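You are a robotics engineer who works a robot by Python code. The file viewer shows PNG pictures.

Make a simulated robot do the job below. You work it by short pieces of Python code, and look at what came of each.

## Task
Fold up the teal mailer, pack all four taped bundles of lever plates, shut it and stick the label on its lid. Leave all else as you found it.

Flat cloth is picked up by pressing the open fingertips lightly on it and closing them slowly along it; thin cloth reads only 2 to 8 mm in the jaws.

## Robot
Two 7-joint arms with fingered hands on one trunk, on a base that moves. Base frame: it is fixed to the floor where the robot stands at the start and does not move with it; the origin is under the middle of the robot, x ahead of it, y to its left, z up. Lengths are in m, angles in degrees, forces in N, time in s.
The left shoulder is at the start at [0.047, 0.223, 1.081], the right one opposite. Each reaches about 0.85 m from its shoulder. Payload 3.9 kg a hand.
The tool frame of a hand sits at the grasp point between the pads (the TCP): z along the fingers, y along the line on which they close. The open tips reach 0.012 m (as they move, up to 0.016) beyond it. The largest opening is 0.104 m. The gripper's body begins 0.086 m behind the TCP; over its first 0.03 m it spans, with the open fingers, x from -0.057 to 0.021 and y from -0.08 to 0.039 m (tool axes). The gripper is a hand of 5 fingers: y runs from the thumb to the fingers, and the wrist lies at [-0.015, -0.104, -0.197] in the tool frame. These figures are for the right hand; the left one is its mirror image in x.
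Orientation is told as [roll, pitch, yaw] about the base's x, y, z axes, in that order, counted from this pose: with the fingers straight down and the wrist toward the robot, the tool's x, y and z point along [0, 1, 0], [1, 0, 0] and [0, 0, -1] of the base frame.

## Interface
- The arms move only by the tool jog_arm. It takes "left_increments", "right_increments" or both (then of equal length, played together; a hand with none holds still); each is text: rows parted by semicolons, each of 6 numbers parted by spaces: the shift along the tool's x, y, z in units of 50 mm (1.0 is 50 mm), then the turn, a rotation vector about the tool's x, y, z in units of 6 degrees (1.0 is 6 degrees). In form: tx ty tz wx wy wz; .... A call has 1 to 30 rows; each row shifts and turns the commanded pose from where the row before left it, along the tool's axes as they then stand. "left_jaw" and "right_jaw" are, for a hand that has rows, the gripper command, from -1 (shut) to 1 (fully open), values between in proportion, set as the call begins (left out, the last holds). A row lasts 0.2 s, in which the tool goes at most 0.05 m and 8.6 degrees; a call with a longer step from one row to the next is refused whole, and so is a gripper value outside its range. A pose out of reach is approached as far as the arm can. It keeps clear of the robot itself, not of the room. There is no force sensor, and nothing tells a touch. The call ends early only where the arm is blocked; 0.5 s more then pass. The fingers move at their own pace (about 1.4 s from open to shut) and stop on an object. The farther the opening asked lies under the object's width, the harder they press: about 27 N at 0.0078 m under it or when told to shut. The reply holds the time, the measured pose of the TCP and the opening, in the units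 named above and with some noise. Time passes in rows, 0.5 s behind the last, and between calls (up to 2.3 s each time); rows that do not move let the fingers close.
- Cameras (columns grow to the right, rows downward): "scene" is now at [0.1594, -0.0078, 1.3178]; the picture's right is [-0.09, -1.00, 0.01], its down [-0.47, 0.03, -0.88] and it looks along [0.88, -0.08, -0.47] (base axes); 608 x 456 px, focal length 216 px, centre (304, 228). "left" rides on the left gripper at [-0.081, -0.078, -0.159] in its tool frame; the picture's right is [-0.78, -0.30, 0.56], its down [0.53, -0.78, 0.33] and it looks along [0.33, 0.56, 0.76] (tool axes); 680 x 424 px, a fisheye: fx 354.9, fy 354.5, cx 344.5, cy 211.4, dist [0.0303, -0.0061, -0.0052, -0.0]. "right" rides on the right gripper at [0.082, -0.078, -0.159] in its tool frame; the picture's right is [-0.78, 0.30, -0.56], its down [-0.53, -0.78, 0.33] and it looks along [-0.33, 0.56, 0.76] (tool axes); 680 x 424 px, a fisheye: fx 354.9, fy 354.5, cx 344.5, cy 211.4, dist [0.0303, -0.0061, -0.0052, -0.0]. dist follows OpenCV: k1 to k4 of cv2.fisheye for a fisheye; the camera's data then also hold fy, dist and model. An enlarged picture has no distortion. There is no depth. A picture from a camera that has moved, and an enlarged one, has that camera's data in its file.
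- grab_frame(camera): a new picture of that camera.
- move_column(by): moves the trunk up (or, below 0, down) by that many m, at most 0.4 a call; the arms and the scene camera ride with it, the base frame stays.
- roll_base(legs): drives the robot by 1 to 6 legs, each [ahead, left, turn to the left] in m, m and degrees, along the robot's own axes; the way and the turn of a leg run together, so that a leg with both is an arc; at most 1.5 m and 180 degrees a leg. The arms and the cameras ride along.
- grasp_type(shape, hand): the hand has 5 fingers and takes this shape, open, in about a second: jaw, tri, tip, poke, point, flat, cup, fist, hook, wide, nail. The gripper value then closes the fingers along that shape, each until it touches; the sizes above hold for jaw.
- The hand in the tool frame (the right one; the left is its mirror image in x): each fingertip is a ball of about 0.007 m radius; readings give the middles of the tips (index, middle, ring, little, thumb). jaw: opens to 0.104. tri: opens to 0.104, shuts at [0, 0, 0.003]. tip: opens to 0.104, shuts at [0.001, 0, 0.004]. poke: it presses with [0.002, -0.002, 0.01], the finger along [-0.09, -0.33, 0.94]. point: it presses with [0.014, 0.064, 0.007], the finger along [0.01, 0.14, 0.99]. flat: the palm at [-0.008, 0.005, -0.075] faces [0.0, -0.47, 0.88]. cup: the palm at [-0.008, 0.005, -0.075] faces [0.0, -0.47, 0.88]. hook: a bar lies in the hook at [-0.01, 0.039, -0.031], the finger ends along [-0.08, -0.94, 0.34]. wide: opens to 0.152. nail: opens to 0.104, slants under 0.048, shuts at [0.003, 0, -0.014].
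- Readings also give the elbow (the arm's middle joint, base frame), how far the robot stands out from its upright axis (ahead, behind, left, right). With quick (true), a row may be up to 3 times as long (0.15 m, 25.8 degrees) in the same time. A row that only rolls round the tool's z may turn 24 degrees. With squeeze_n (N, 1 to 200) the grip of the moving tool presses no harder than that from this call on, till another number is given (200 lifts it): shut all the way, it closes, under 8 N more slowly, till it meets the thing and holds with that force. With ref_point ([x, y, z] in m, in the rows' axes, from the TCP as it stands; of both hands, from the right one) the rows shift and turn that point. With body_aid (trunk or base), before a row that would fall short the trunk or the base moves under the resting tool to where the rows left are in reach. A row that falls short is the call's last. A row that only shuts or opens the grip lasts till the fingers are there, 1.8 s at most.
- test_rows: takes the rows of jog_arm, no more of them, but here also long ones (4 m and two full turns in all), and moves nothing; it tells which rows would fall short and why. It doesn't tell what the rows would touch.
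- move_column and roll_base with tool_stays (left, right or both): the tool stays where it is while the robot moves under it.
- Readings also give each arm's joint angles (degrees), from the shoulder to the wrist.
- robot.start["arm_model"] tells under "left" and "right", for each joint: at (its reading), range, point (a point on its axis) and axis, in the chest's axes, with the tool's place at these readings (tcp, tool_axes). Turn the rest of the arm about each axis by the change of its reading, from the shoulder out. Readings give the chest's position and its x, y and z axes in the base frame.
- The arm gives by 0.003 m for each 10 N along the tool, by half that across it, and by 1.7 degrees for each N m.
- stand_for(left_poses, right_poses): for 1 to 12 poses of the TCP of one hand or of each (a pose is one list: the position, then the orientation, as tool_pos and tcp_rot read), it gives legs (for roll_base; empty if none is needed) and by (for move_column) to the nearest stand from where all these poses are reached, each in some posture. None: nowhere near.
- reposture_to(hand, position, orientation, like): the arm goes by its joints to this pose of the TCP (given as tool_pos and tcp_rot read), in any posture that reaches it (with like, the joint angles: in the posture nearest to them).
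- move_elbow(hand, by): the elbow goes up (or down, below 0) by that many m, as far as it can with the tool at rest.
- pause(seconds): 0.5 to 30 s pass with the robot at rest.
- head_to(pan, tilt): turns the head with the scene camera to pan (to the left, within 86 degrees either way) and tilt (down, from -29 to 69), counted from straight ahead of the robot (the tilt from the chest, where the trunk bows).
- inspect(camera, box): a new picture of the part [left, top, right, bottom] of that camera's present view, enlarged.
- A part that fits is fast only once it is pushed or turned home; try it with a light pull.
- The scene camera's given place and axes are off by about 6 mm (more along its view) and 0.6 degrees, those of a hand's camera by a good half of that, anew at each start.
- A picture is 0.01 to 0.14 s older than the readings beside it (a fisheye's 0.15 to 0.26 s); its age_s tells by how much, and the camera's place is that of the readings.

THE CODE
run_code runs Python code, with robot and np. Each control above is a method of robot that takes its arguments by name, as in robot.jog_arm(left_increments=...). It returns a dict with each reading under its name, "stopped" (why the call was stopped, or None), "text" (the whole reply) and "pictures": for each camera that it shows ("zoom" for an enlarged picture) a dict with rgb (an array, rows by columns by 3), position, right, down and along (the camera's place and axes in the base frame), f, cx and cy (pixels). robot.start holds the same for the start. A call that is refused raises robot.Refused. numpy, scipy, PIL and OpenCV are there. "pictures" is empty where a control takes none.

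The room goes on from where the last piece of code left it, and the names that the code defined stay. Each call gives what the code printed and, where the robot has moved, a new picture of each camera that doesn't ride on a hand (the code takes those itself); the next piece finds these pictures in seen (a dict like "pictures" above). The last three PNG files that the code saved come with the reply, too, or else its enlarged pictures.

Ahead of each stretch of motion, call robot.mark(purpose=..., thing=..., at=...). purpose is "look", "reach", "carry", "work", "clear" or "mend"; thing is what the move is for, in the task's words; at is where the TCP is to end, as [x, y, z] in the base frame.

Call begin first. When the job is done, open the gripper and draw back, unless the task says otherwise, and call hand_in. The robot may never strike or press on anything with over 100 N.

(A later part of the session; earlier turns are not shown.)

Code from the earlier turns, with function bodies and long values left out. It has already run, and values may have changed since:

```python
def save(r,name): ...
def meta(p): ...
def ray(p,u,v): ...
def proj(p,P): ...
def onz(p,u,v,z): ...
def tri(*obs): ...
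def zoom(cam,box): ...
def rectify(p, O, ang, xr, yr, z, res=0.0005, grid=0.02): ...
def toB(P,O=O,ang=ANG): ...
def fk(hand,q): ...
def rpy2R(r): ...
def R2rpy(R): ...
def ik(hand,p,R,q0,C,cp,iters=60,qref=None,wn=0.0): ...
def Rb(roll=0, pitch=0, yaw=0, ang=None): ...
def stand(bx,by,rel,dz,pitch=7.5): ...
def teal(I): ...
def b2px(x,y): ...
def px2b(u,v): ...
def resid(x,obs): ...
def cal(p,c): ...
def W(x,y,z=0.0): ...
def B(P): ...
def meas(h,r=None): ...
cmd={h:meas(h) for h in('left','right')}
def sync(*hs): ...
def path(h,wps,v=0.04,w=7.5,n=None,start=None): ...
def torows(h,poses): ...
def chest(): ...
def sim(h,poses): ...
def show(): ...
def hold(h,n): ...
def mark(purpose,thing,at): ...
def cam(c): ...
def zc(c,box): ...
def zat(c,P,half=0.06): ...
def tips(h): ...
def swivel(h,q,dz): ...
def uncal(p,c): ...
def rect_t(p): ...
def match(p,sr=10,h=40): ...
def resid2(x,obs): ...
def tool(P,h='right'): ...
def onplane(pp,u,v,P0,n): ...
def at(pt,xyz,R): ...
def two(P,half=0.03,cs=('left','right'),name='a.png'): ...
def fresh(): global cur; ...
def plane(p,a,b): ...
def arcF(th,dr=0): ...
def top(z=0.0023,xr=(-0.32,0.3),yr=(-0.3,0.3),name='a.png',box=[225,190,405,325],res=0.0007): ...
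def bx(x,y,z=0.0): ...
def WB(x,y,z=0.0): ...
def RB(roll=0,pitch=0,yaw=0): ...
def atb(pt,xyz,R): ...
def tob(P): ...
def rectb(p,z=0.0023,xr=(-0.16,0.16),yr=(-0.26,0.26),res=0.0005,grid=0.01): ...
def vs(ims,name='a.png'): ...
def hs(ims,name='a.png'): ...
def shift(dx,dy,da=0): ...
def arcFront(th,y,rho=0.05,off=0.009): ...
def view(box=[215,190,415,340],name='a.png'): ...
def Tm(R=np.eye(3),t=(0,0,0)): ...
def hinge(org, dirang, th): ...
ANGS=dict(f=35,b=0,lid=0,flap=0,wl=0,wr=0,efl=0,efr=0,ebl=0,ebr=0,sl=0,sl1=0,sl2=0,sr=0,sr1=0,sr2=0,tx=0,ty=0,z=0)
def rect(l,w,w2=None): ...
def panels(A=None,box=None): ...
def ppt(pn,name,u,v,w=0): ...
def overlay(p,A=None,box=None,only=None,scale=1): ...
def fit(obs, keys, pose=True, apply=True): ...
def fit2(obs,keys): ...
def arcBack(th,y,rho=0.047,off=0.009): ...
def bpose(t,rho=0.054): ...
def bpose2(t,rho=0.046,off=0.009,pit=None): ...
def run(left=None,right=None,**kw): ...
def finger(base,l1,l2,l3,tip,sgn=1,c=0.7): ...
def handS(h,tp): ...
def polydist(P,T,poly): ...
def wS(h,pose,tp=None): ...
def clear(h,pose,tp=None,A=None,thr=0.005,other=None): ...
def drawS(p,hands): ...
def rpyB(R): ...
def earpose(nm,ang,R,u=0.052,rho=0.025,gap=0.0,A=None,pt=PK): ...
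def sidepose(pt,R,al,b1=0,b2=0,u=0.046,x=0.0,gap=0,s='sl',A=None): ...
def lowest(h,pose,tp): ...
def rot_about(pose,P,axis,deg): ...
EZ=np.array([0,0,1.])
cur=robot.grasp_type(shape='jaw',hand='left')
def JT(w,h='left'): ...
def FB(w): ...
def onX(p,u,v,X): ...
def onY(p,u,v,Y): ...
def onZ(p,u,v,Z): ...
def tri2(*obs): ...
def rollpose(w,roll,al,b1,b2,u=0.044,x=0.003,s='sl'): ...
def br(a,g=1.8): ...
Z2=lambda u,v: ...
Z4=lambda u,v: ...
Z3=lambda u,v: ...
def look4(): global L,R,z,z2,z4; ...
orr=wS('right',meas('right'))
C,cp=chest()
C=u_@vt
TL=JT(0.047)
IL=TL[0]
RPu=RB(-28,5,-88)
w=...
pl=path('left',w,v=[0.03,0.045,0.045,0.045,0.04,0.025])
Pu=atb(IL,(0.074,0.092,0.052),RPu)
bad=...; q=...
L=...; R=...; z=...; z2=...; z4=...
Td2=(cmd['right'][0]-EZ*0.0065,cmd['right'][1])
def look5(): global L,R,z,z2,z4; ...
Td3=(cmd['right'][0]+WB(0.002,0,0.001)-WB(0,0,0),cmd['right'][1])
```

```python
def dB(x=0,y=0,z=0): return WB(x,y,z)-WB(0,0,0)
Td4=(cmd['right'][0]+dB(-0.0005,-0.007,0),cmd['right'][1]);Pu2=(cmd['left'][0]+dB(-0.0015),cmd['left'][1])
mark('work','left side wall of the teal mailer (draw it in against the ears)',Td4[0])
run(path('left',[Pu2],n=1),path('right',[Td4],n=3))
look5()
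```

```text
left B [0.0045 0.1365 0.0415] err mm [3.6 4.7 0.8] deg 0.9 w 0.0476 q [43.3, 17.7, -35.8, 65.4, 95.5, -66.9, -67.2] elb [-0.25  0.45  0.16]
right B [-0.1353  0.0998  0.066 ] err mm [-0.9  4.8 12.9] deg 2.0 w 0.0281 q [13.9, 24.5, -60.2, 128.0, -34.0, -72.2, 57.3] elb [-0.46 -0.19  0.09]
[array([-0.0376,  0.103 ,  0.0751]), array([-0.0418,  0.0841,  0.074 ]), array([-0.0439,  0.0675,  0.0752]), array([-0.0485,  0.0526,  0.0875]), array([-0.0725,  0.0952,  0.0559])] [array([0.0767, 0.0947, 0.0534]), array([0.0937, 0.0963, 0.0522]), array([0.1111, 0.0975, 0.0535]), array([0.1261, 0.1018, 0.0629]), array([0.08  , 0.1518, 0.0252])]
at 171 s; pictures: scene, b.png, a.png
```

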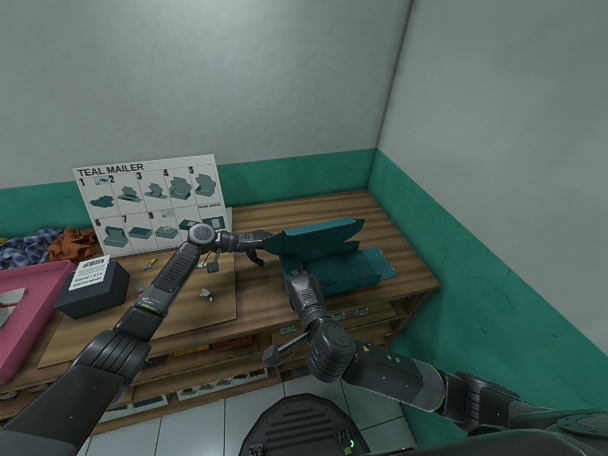

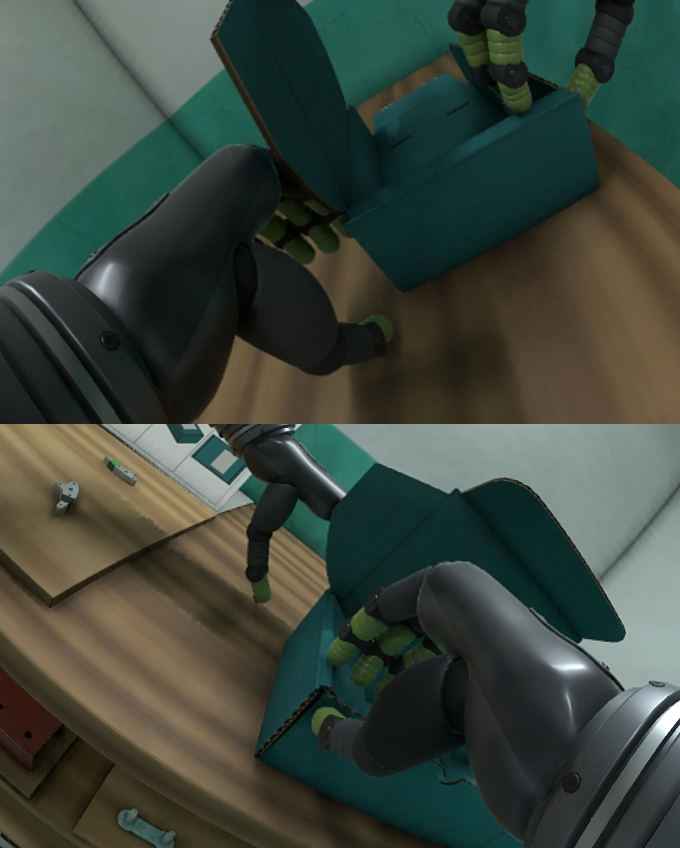

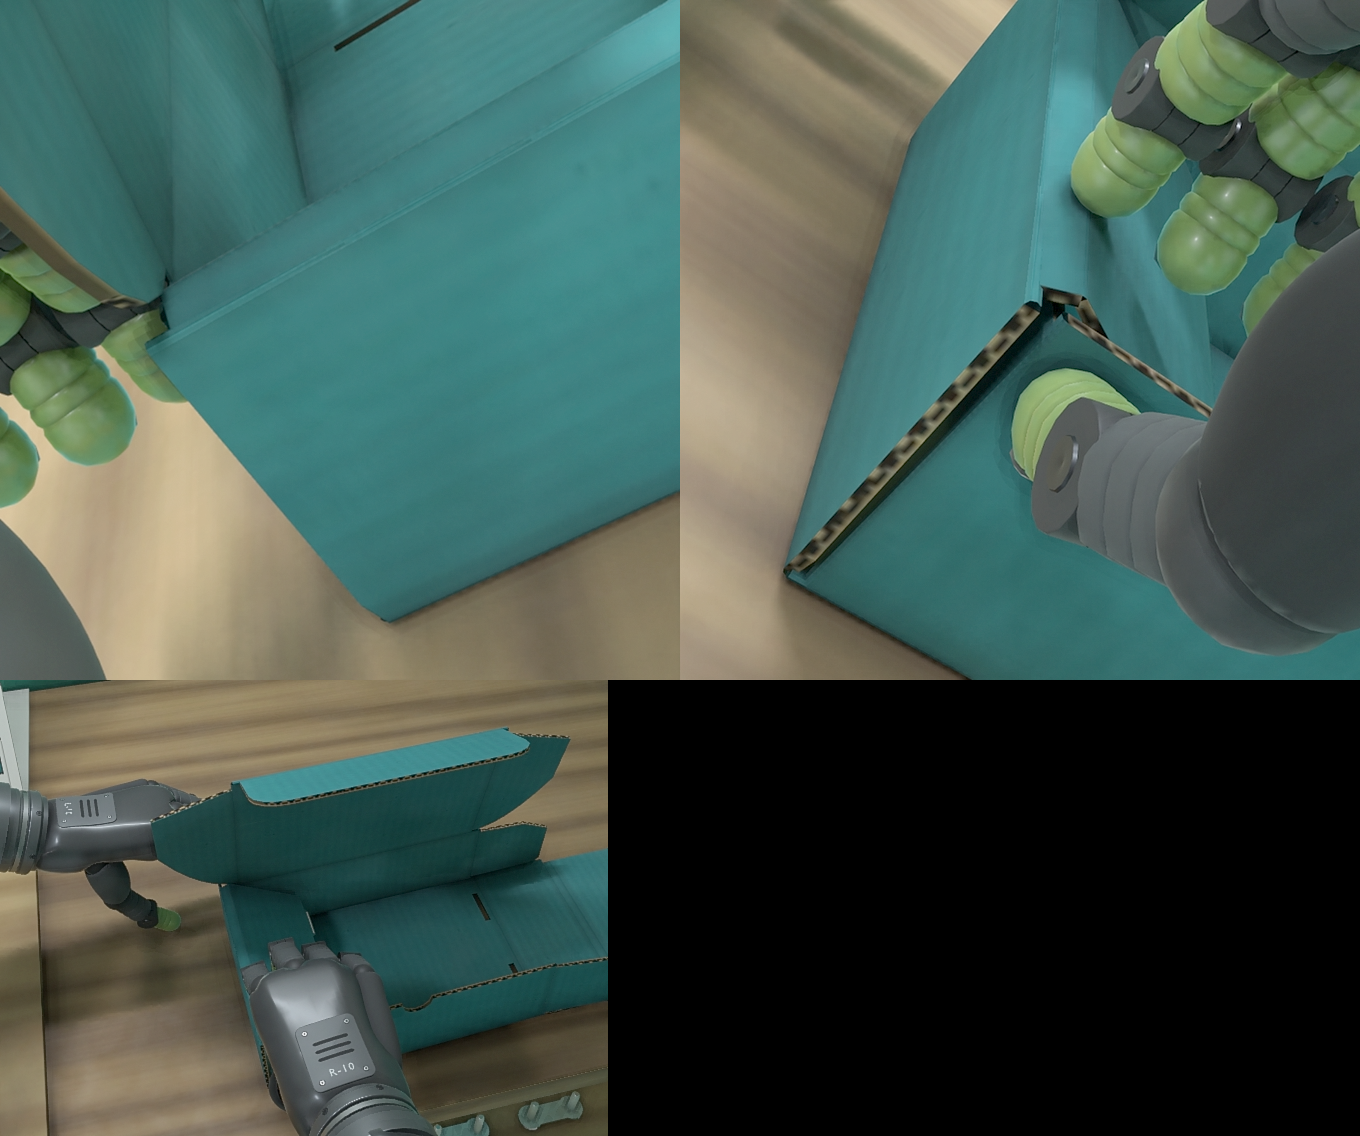

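```python
w=[atb(IL,(0.095,0.10,0.052),RPu),atb(IL,(0.098,0.152,0.056),RPu),atb(IL,(0.045,0.178,0.075),RB(-30,0,-89)),atb(IL,(-0.008,0.16,0.092),RB(-30,-5,-90))]
pl=path('left',w,v=[0.03,0.045,0.045,0.045])
ANGS.update(sl=90,sl1=70,sl2=55,f=92,b=91,lid=11)
orr=wS('right',meas('right'))
for p in pl: print(tob(p[0]).round(3),clear('left',p,TL,{},0.004,orr))
mark('reach','left inner wall of the teal mailer',w[-1][0])
run(pl)
z,L,R=view([225,205,375,318]);z4=zat('right',WB(-0.05,0.1,0.05),0.05);z2=zat('left',WB(0.06,0.105,0.05),0.045)
vs([np.hstack([br(z2['rgb'],1.5),br(z4['rgb'],1.5)]),overlay({**z,'rgb':br(z['rgb'],1.3)},only=['b','f','lid','w'])],'a.png');vs([br(overlay(L,scale=1.5),1.3)],'b.png')
```

```text
[0.094 0.123 0.041] []
[0.105 0.157 0.042] []
[0.094 0.187 0.048] []
[0.054 0.205 0.062] []
[0.017 0.201 0.074] []
[-0.002  0.189  0.081] []
left B [-0.0822  0.1946  0.0801] err mm [-0.2 -1.6 -0.6] deg 0.3 w 0.0473 q [25.2, 34.3, -28.9, 101.0, 93.8, -58.9, -60.5] elb [-0.34  0.55  0.14]
right B [-0.134   0.0975  0.0641] err mm [ 0.4  2.5 11. ] deg 2.0 w 0.0278 q [13.9, 24.5, -60.0, 127.5, -34.0, -72.2, 57.4] elb [-0.46 -0.19  0.09]
at 173 s; pictures: scene, a.png, b.png
```

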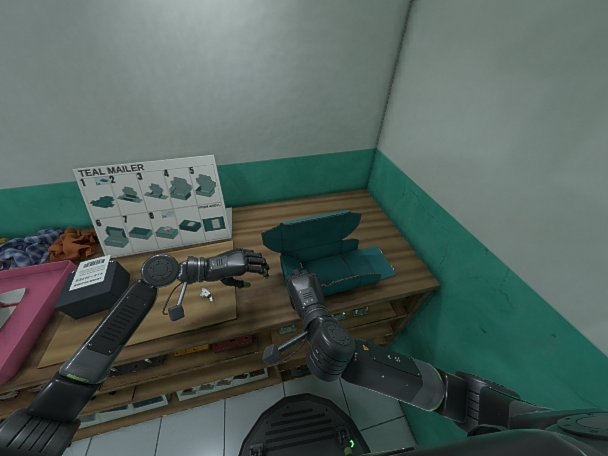

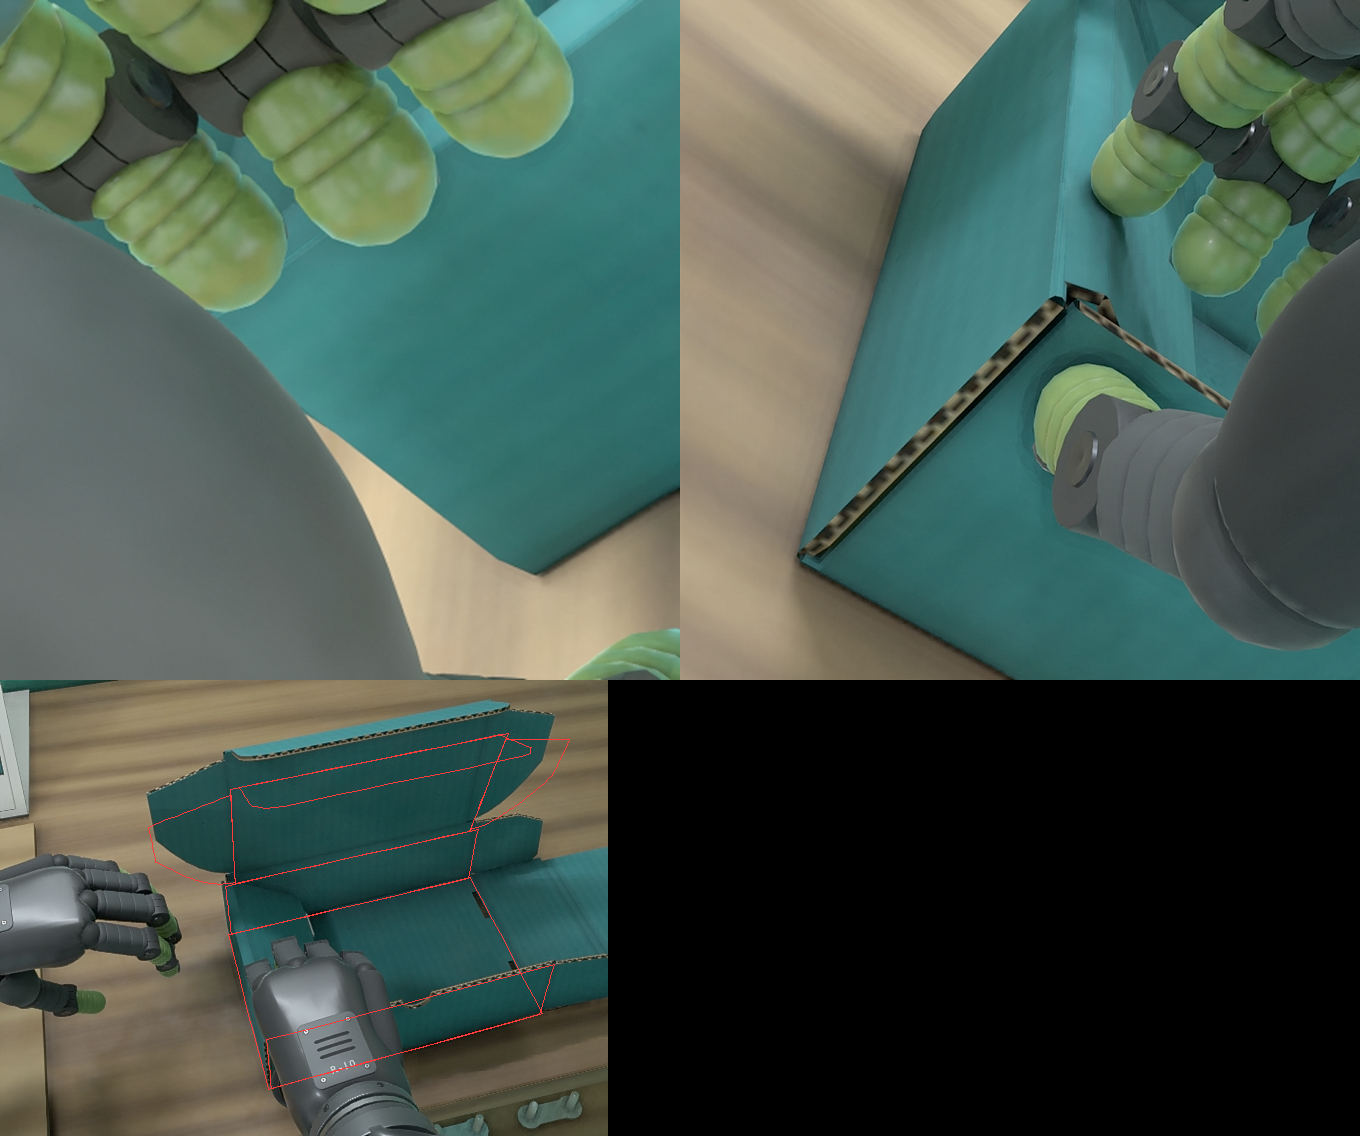

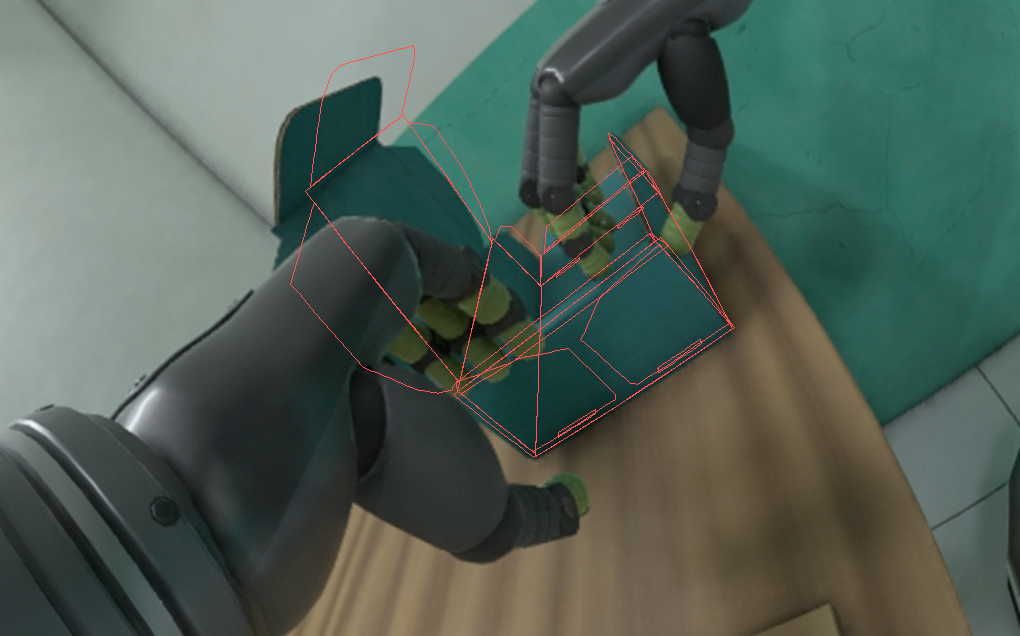

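```python
z7=zat('left',WB(0.075,-0.13,0.04),0.05);z9=zc('scene',[268,245,298,268]);z10=zat('left',WB(-0.06,0.105,0.06),0.025);z11=zat('right',WB(-0.063,0.103,0.064),0.018)
ANGS.update(b=83,lid=10,sl=91.5,sl1=70,sl2=55)
vs([np.hstack([br(overlay(z7,only=['b','ebr','sr','wr','lid']),1.5),br(z9['rgb'][:456],1.5)[np.r_[0:456,[455]*224]]]),np.hstack([br(z10['rgb'],1.5),br(z11['rgb'],1.5)])],'a.png')
```

```text
at 173 s; pictures: a.png
```

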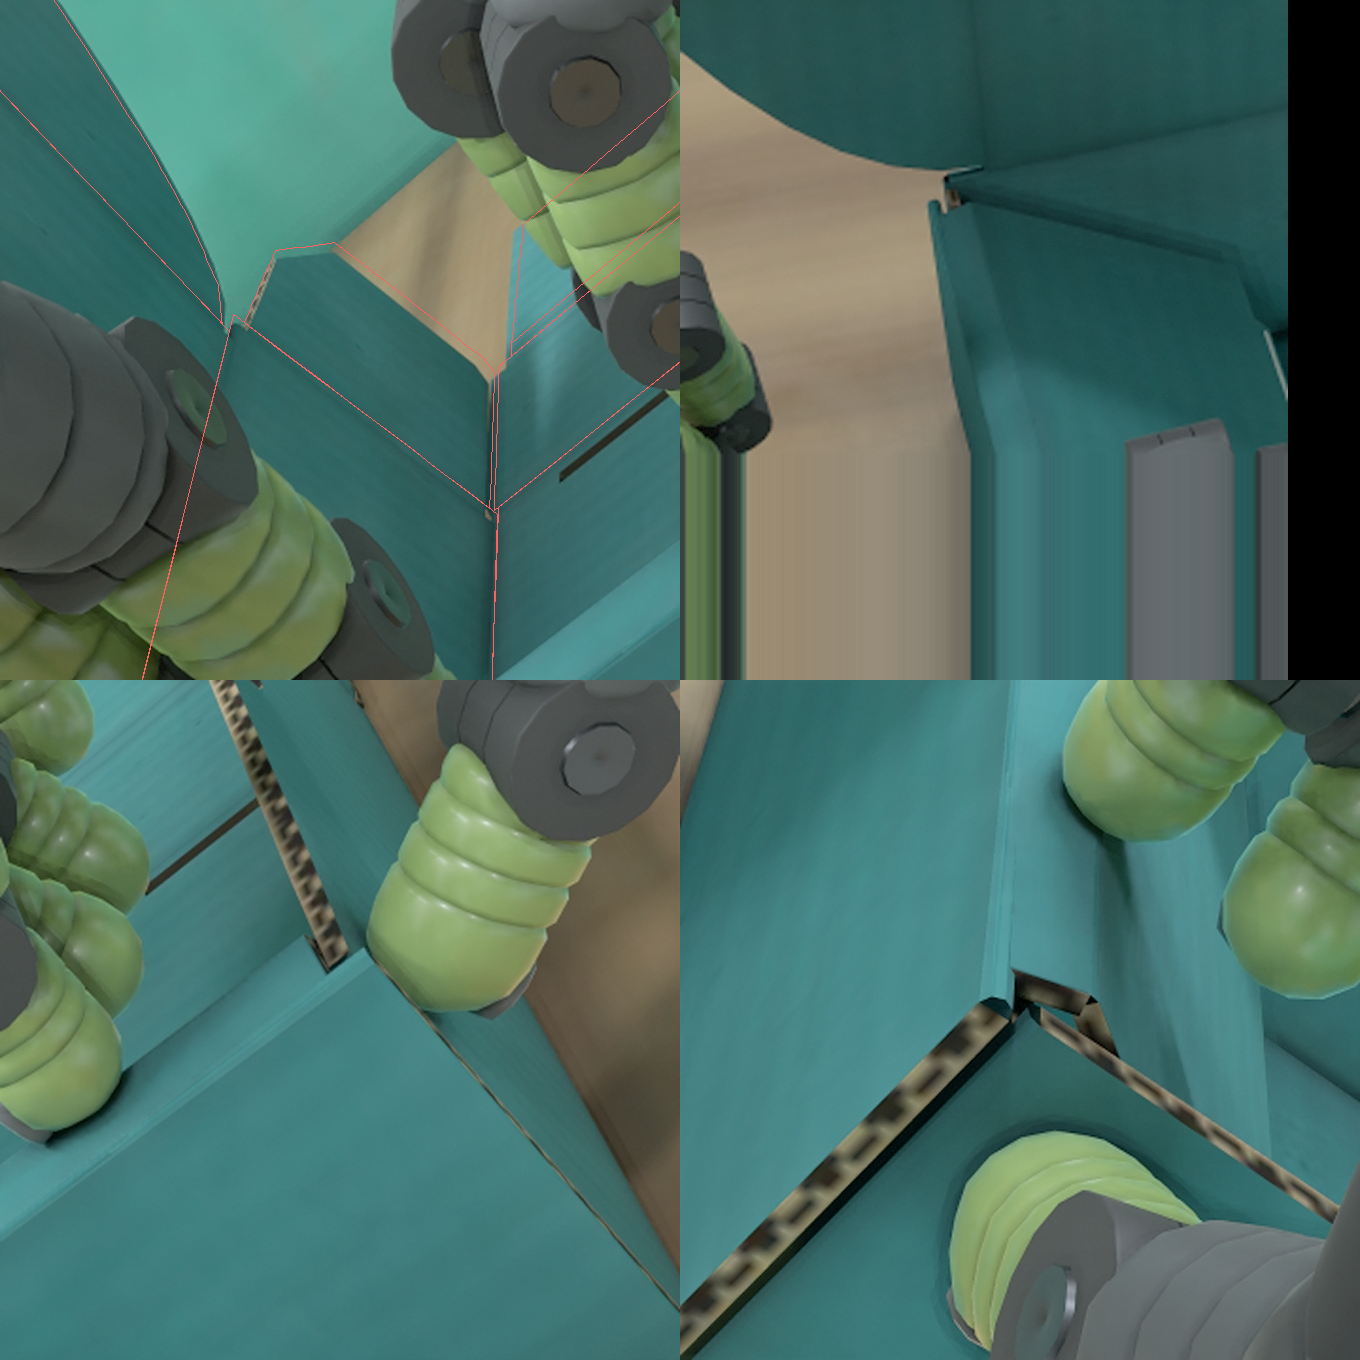

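```python
ANGS.update(b=84,lid=10,sl=91,sl1=75,sl2=57,f=92)
orr=wS('right',meas('right'))
w=[atb(FB(0.047),(0.003,0.11,0.092),RB(-25,-2,-90)),atb(FB(0.047),(0.003,0.068,0.078),RB(-17,0,-90)),rollpose(0.047,-10,90,76,58,u=0.044)]
pl=path('left',w,v=[0.04,0.035,0.025])
for p in pl: print(tob(p[0]).round(3),clear('left',p,TL,{},0.004,orr))
p1=rollpose(0.029,-5,90,80,73,u=0.044);print(tob(p1[0]+p1[1]@FB(0.029)).round(3),tob(p1[0]+p1[1]@JT(0.029)[4]).round(3),clear('left',p1,JT(0.029),{'sl1':80,'sl2':73},0.004,orr))
Td5=(cmd['right'][0]+dB(-0.002,0.002,0.001),cmd['right'][1])
mark('work','left inner wall of the teal mailer',p1[0])
run(pl,path('right',[Td5],n=len(pl)),quiet=True)
run(path('left',[p1],n=2),left_jaw=-1+2*0.029/0.104)
look4()
```

```text
[0.    0.17  0.082] []
[0.003 0.135 0.083] ['OTHER i3-i3 24']
[0.003 0.101 0.075] ['OTHER i1-m1 16']
[0.003 0.094 0.058] ['OTHER i1-m1 16']
[0.003 0.093 0.044] ['sl2-m3 -2', 'sl2-i3 -2', 'OTHER palm-m1 14']
[0.003 0.072 0.034] [0.003 0.116 0.031] ['sl-t3 1', 'sl2-m3 -0', 'sl2-i3 -0', 'OTHER palm-m1 14']
left B [-0.0724  0.1029  0.037 ] err mm [0.2 0.9 1.1] deg 0.4 w 0.0332 q [44.5, 19.1, -50.1, 89.6, 68.0, -69.4, -35.3] elb [-0.25  0.46  0.17]
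right B [-0.1363  0.0986  0.0623] err mm [0.2 1.8 8.2] deg 1.7 w 0.0277 q [13.6, 24.4, -60.2, 127.6, -34.5, -72.5, 57.4] elb [-0.46 -0.19  0.09]
[array([-0.0358,  0.1003,  0.0715]), array([-0.0429,  0.0828,  0.0703]), array([-0.0451,  0.0662,  0.0717]), array([-0.05  ,  0.0515,  0.0841]), array([-0.0726,  0.0947,  0.0539])] [array([-0.0026,  0.0714,  0.0347]), array([0.0137, 0.0725, 0.0357]), array([0.0318, 0.0737, 0.0384]), array([0.0447, 0.072 , 0.0508]), array([0.0031, 0.1199, 0.0322])]
at 176 s; pictures: scene, b.png, a.png
```

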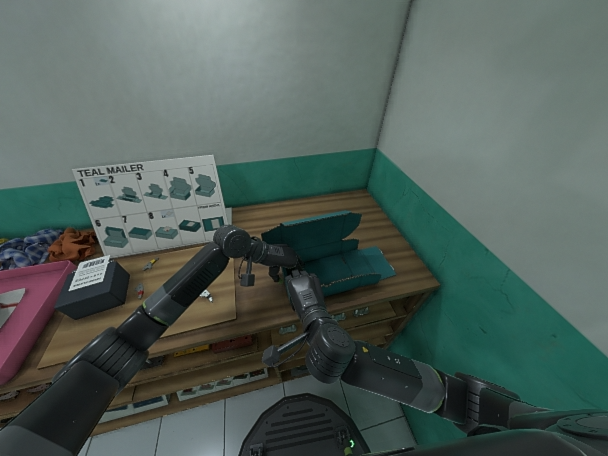

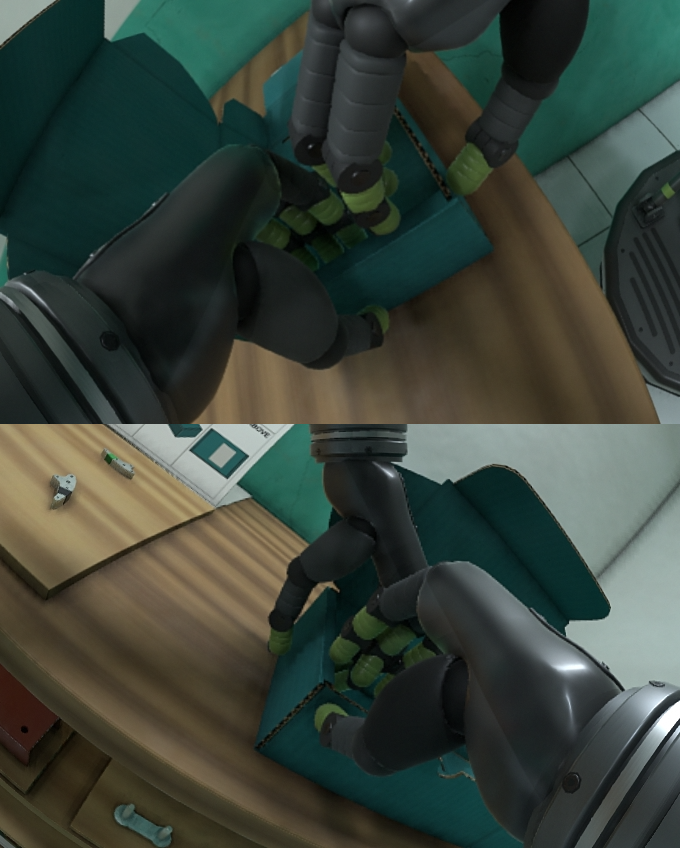

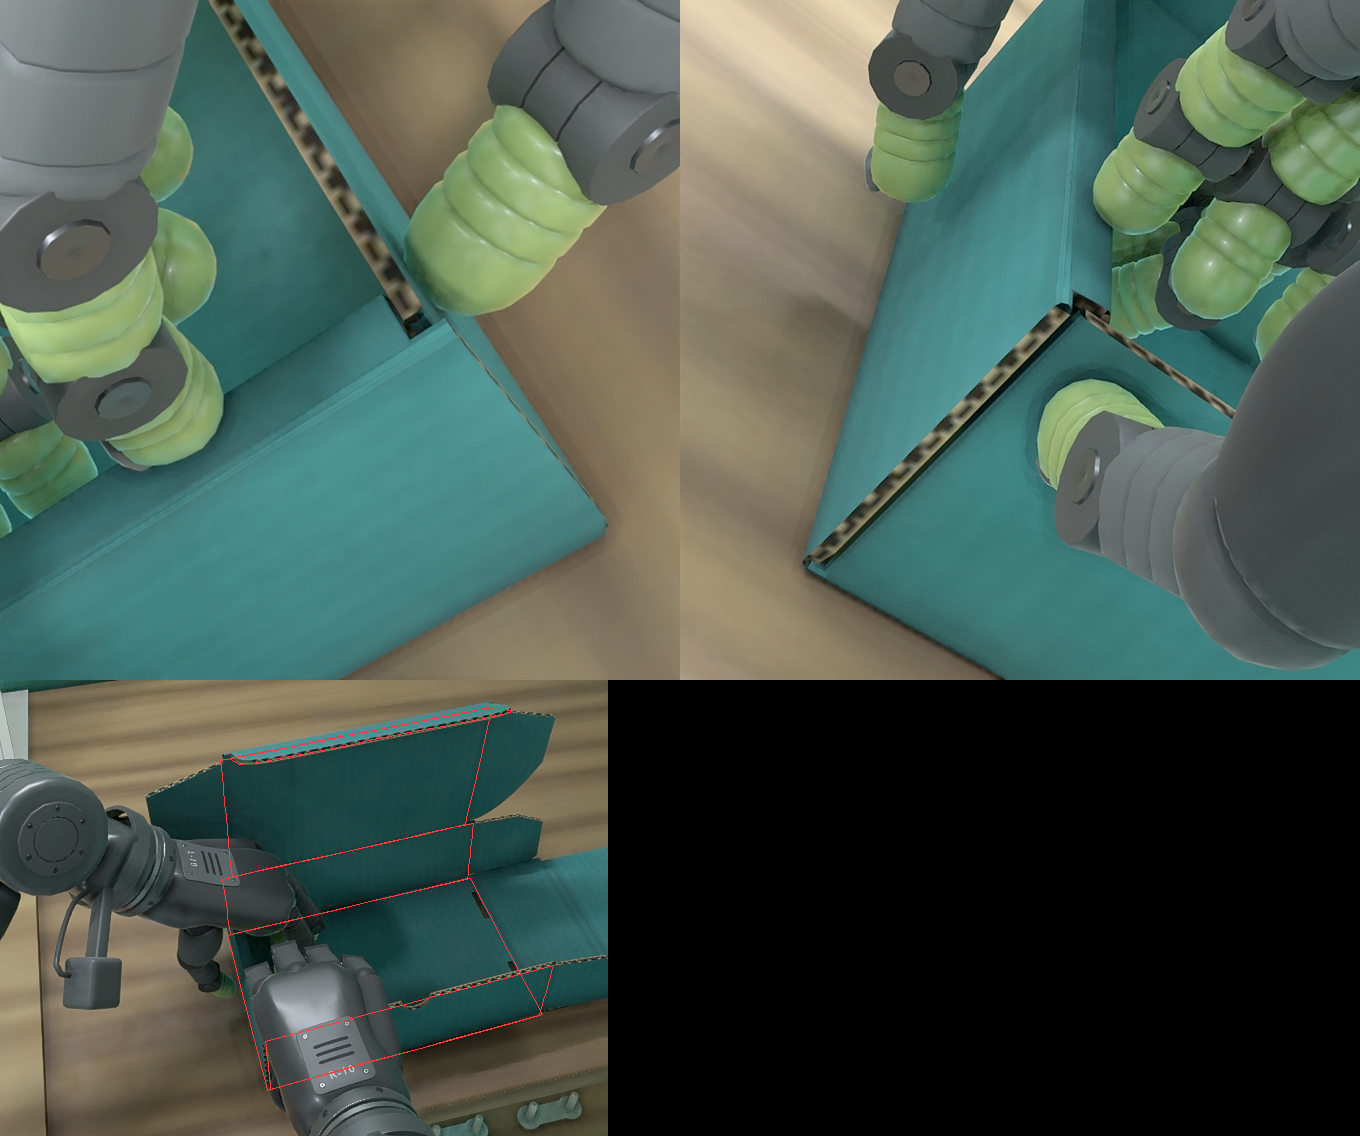

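```python
p2=atb((0,0,0),(0.003,0.1025,0.028),RB(-2,0,-90))
Td6=(cmd['right'][0]+dB(0,0.002,0.002),cmd['right'][1])
mark('work','left inner wall of the teal mailer (press it out against the ears)',p2[0])
run(path('left',[p2],n=3)+[p2]*2,path('right',[Td6],n=2),left_jaw=-1)
print([l for l in cur['text'].split('\n') if not any(l.startswith(k) for k in('left','right','trunk','robot','stands','chest','head'))],list(cur.keys()))
look4()
```

```text
left B [-0.0723  0.108   0.0349] err mm [ 0.7 -2.3  6.9] deg 0.6 w 0.0172 q [45.4, 19.1, -51.1, 89.6, 66.6, -70.9, -34.1] elb [-0.24  0.45  0.17]
right B [-0.1358  0.0986  0.0635] err mm [ 0.8 -0.3  7.4] deg 1.4 w 0.0276 q [14.5, 24.0, -61.1, 127.3, -34.4, -73.6, 57.6] elb [-0.45 -0.19  0.09]
['time_s: 177.6'] ['stopped', 'text', 'time_s', 'left_tool_pos', 'left_tcp_rot', 'left_gripper_width', 'left_shape', 'left_fingertips', 'left_joint angles', 'left_elbow', 'right_tool_pos', 'right_tcp_rot', 'right_gripper_width', 'right_shape', 'right_fingertips', 'right_joint angles', 'right_elbow', "left joints allow a turn about the tool's z of", "right joints allow a turn about the tool's z of", 'trunk travel left (down, up)', 'robot x, y, heading', 'stands out', 'chest position', 'chest axes', 'head pan, tilt', 'pictures']
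[array([-0.0363,  0.1001,  0.0729]), array([-0.0424,  0.0828,  0.0715]), array([-0.0447,  0.0661,  0.0729]), array([-0.0495,  0.0514,  0.0854]), array([-0.0719,  0.0924,  0.0555])] [array([-0.0034,  0.0875,  0.0323]), array([0.0142, 0.0864, 0.0327]), array([0.0304, 0.0867, 0.0355]), array([0.0457, 0.0873, 0.0463]), array([0.0025, 0.1134, 0.0335])]
at 178 s; pictures: scene, b.png, a.png
```

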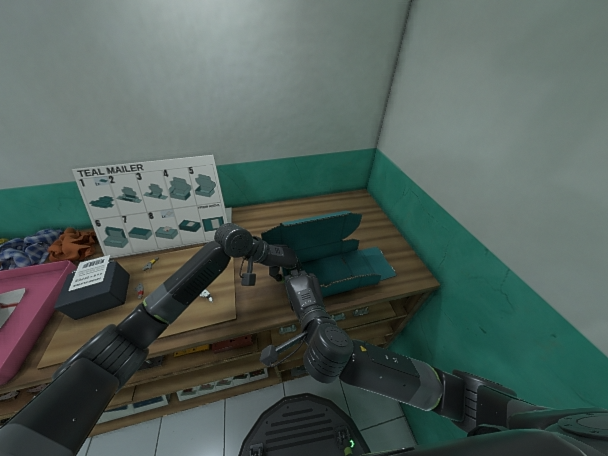

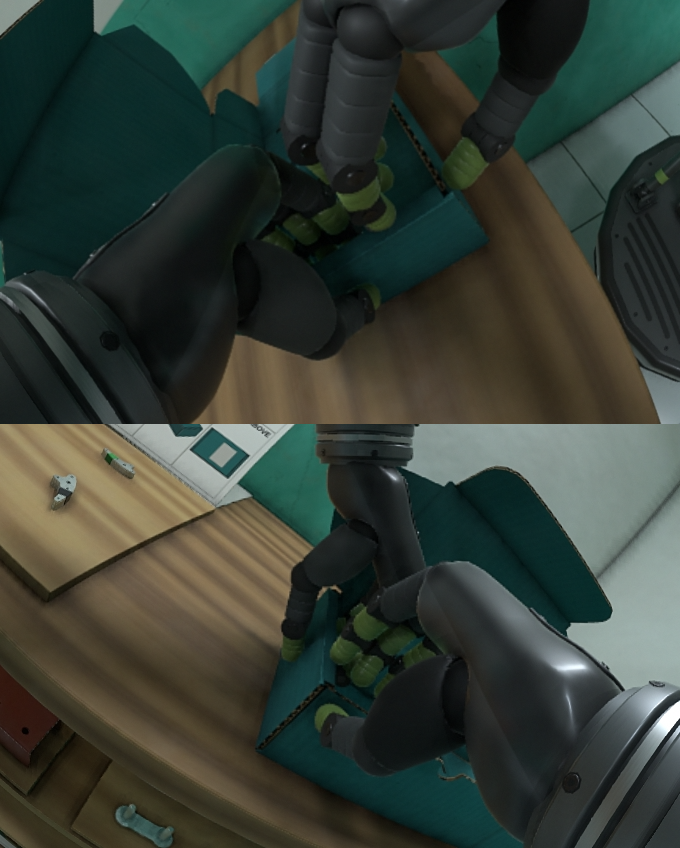

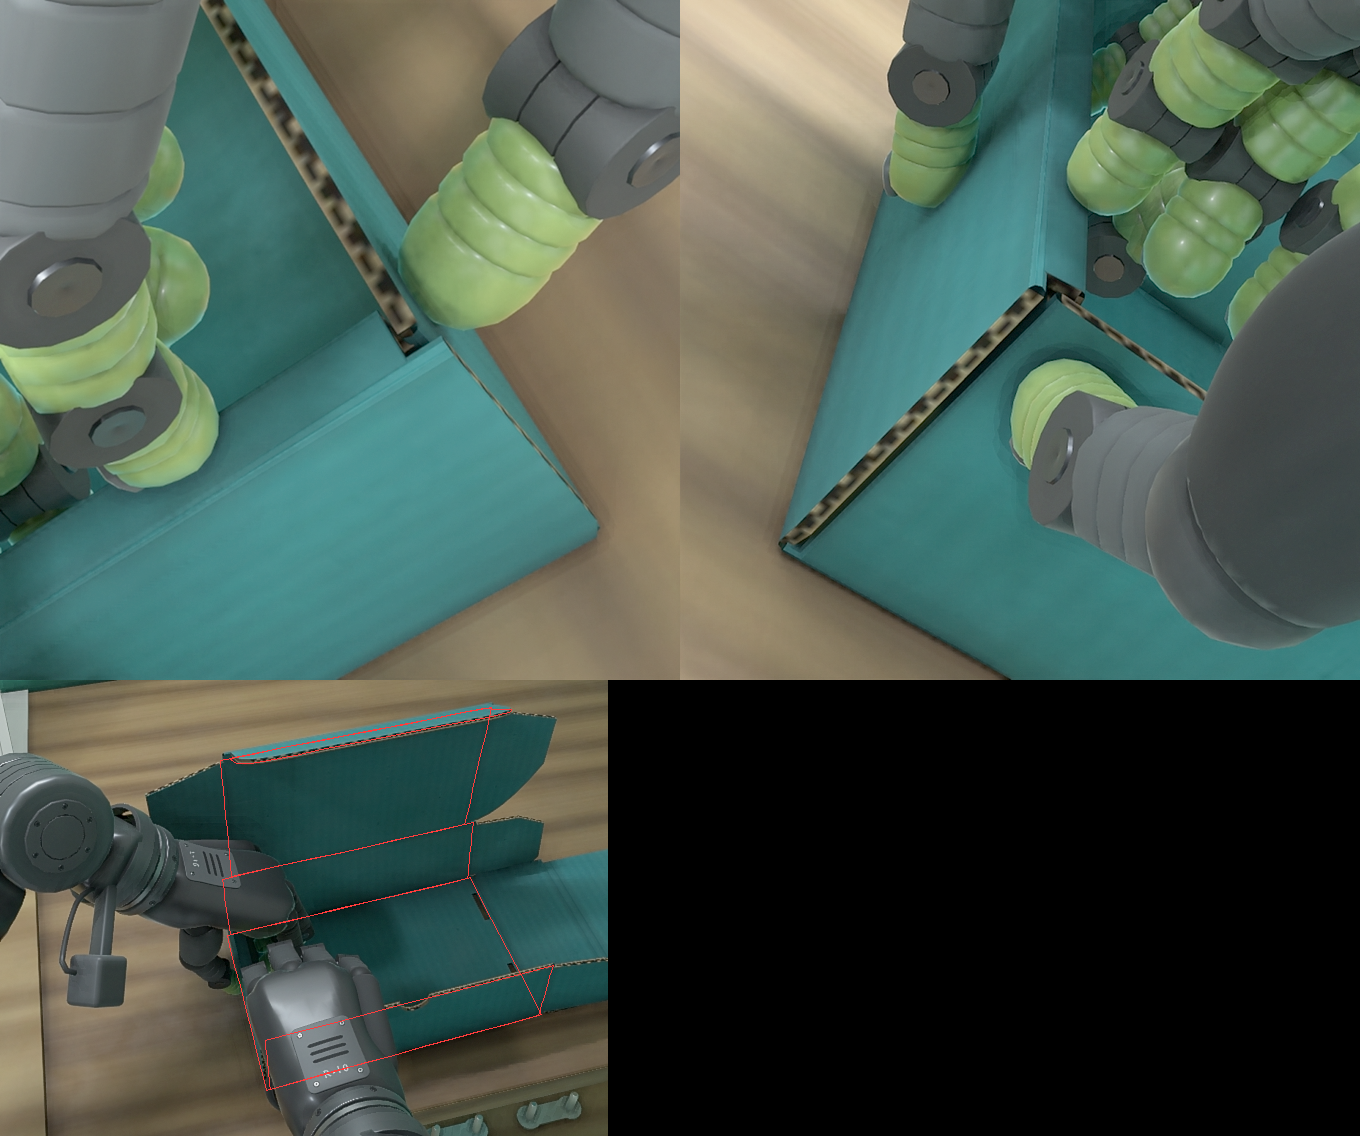

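```python
p3=(cmd['left'][0]+dB(0,0.0005,0.007),cmd['left'][1])
Td7=(cmd['right'][0]+dB(0,0.002,0.0055),cmd['right'][1])
run(path('left',[p3],n=2)+[p3]*2,path('right',[Td7],n=2),left_jaw=-1)
print([l for l in cur['text'].split('\n') if not any(l.startswith(k) for k in('left','right','trunk','robot','stands','chest','head'))])
look4()
```

```text
left B [-0.0716  0.1112  0.035 ] err mm [ 1.4  0.4 -0. ] deg 0.3 w 0.0105 q [45.8, 19.2, -51.1, 89.6, 66.8, -71.6, -33.9] elb [-0.24  0.45  0.17]
right B [-0.1346  0.1014  0.065 ] err mm [2.1 0.5 3.4] deg 0.7 w 0.0269 q [14.9, 23.3, -60.9, 127.6, -33.5, -74.8, 56.5] elb [-0.45 -0.18  0.09]
['time_s: 178.9']
[array([-0.0358,  0.103 ,  0.0738]), array([-0.041 ,  0.0855,  0.0729]), array([-0.0433,  0.0689,  0.0744]), array([-0.048 ,  0.0543,  0.087 ]), array([-0.0711,  0.0953,  0.0567])] [array([-0.0027,  0.0934,  0.0325]), array([0.0158, 0.0935, 0.0322]), array([0.0318, 0.0924, 0.0356]), array([0.0478, 0.0924, 0.0471]), array([0.0048, 0.1122, 0.034 ])]
at 179 s; pictures: scene, b.png, a.png
```

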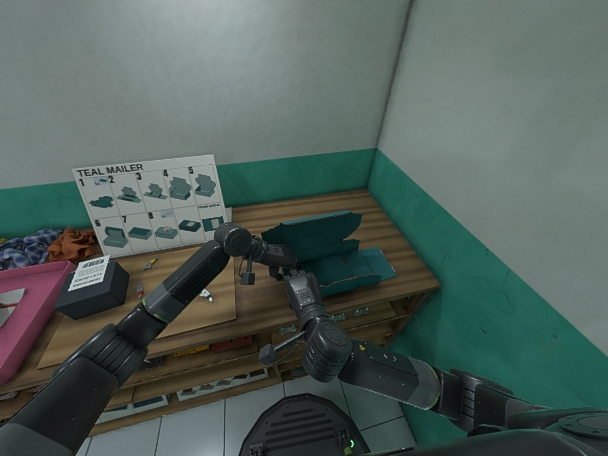

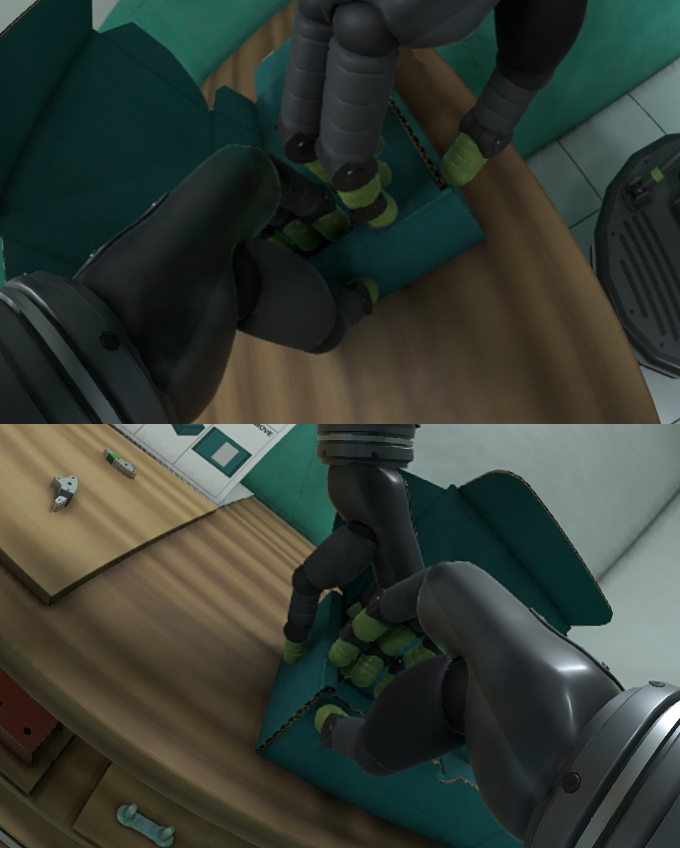

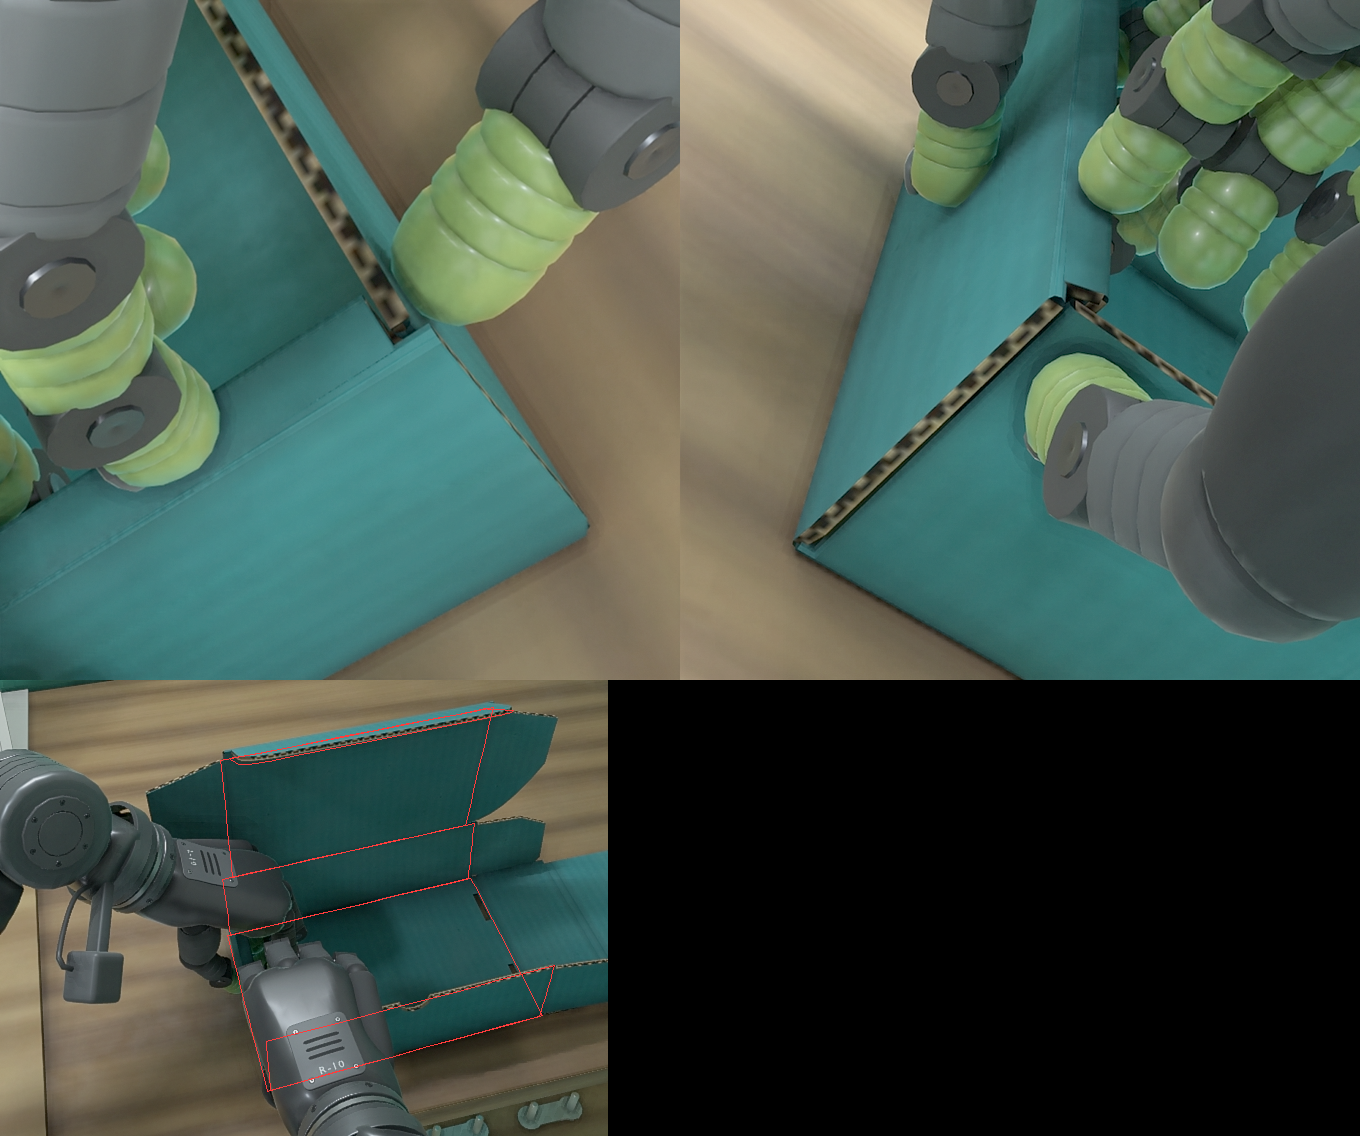

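```python
Td8=(cmd['right'][0]+dB(-0.001,-0.0005,-0.007),cmd['right'][1])
mark('work','top of the left side wall of the teal mailer (press the tabs home)',Td8[0])
run(None,path('right',[Td8],n=2))
print([l for l in cur['text'].split('\n') if not any(l.startswith(k) for k in('left','right','trunk','robot','stands','chest','head'))])
look4()
```

```text
left B [-0.0713  0.1111  0.0351] err mm [1.7 0.3 0.1] deg 0.3 w 0.0099 q [45.8, 19.2, -51.1, 89.5, 66.8, -71.5, -34.0] elb [-0.24  0.45  0.17]
right B [-0.1355  0.1003  0.0634] err mm [ 2.2 -0.1  8.8] deg 1.4 w 0.0277 q [14.3, 23.8, -61.1, 127.5, -34.7, -73.6, 57.4] elb [-0.46 -0.18  0.09]
['time_s: 179.7']
[array([-0.0353,  0.102 ,  0.0725]), array([-0.042 ,  0.0844,  0.0714]), array([-0.0444,  0.0678,  0.0728]), array([-0.0492,  0.0531,  0.0853]), array([-0.0712,  0.0948,  0.0548])] [array([-0.0028,  0.0945,  0.033 ]), array([0.0159, 0.0935, 0.0325]), array([0.032 , 0.0944, 0.0355]), array([0.0464, 0.0933, 0.0481]), array([0.0051, 0.1121, 0.0341])]
at 180 s; pictures: scene, b.png, a.png
```

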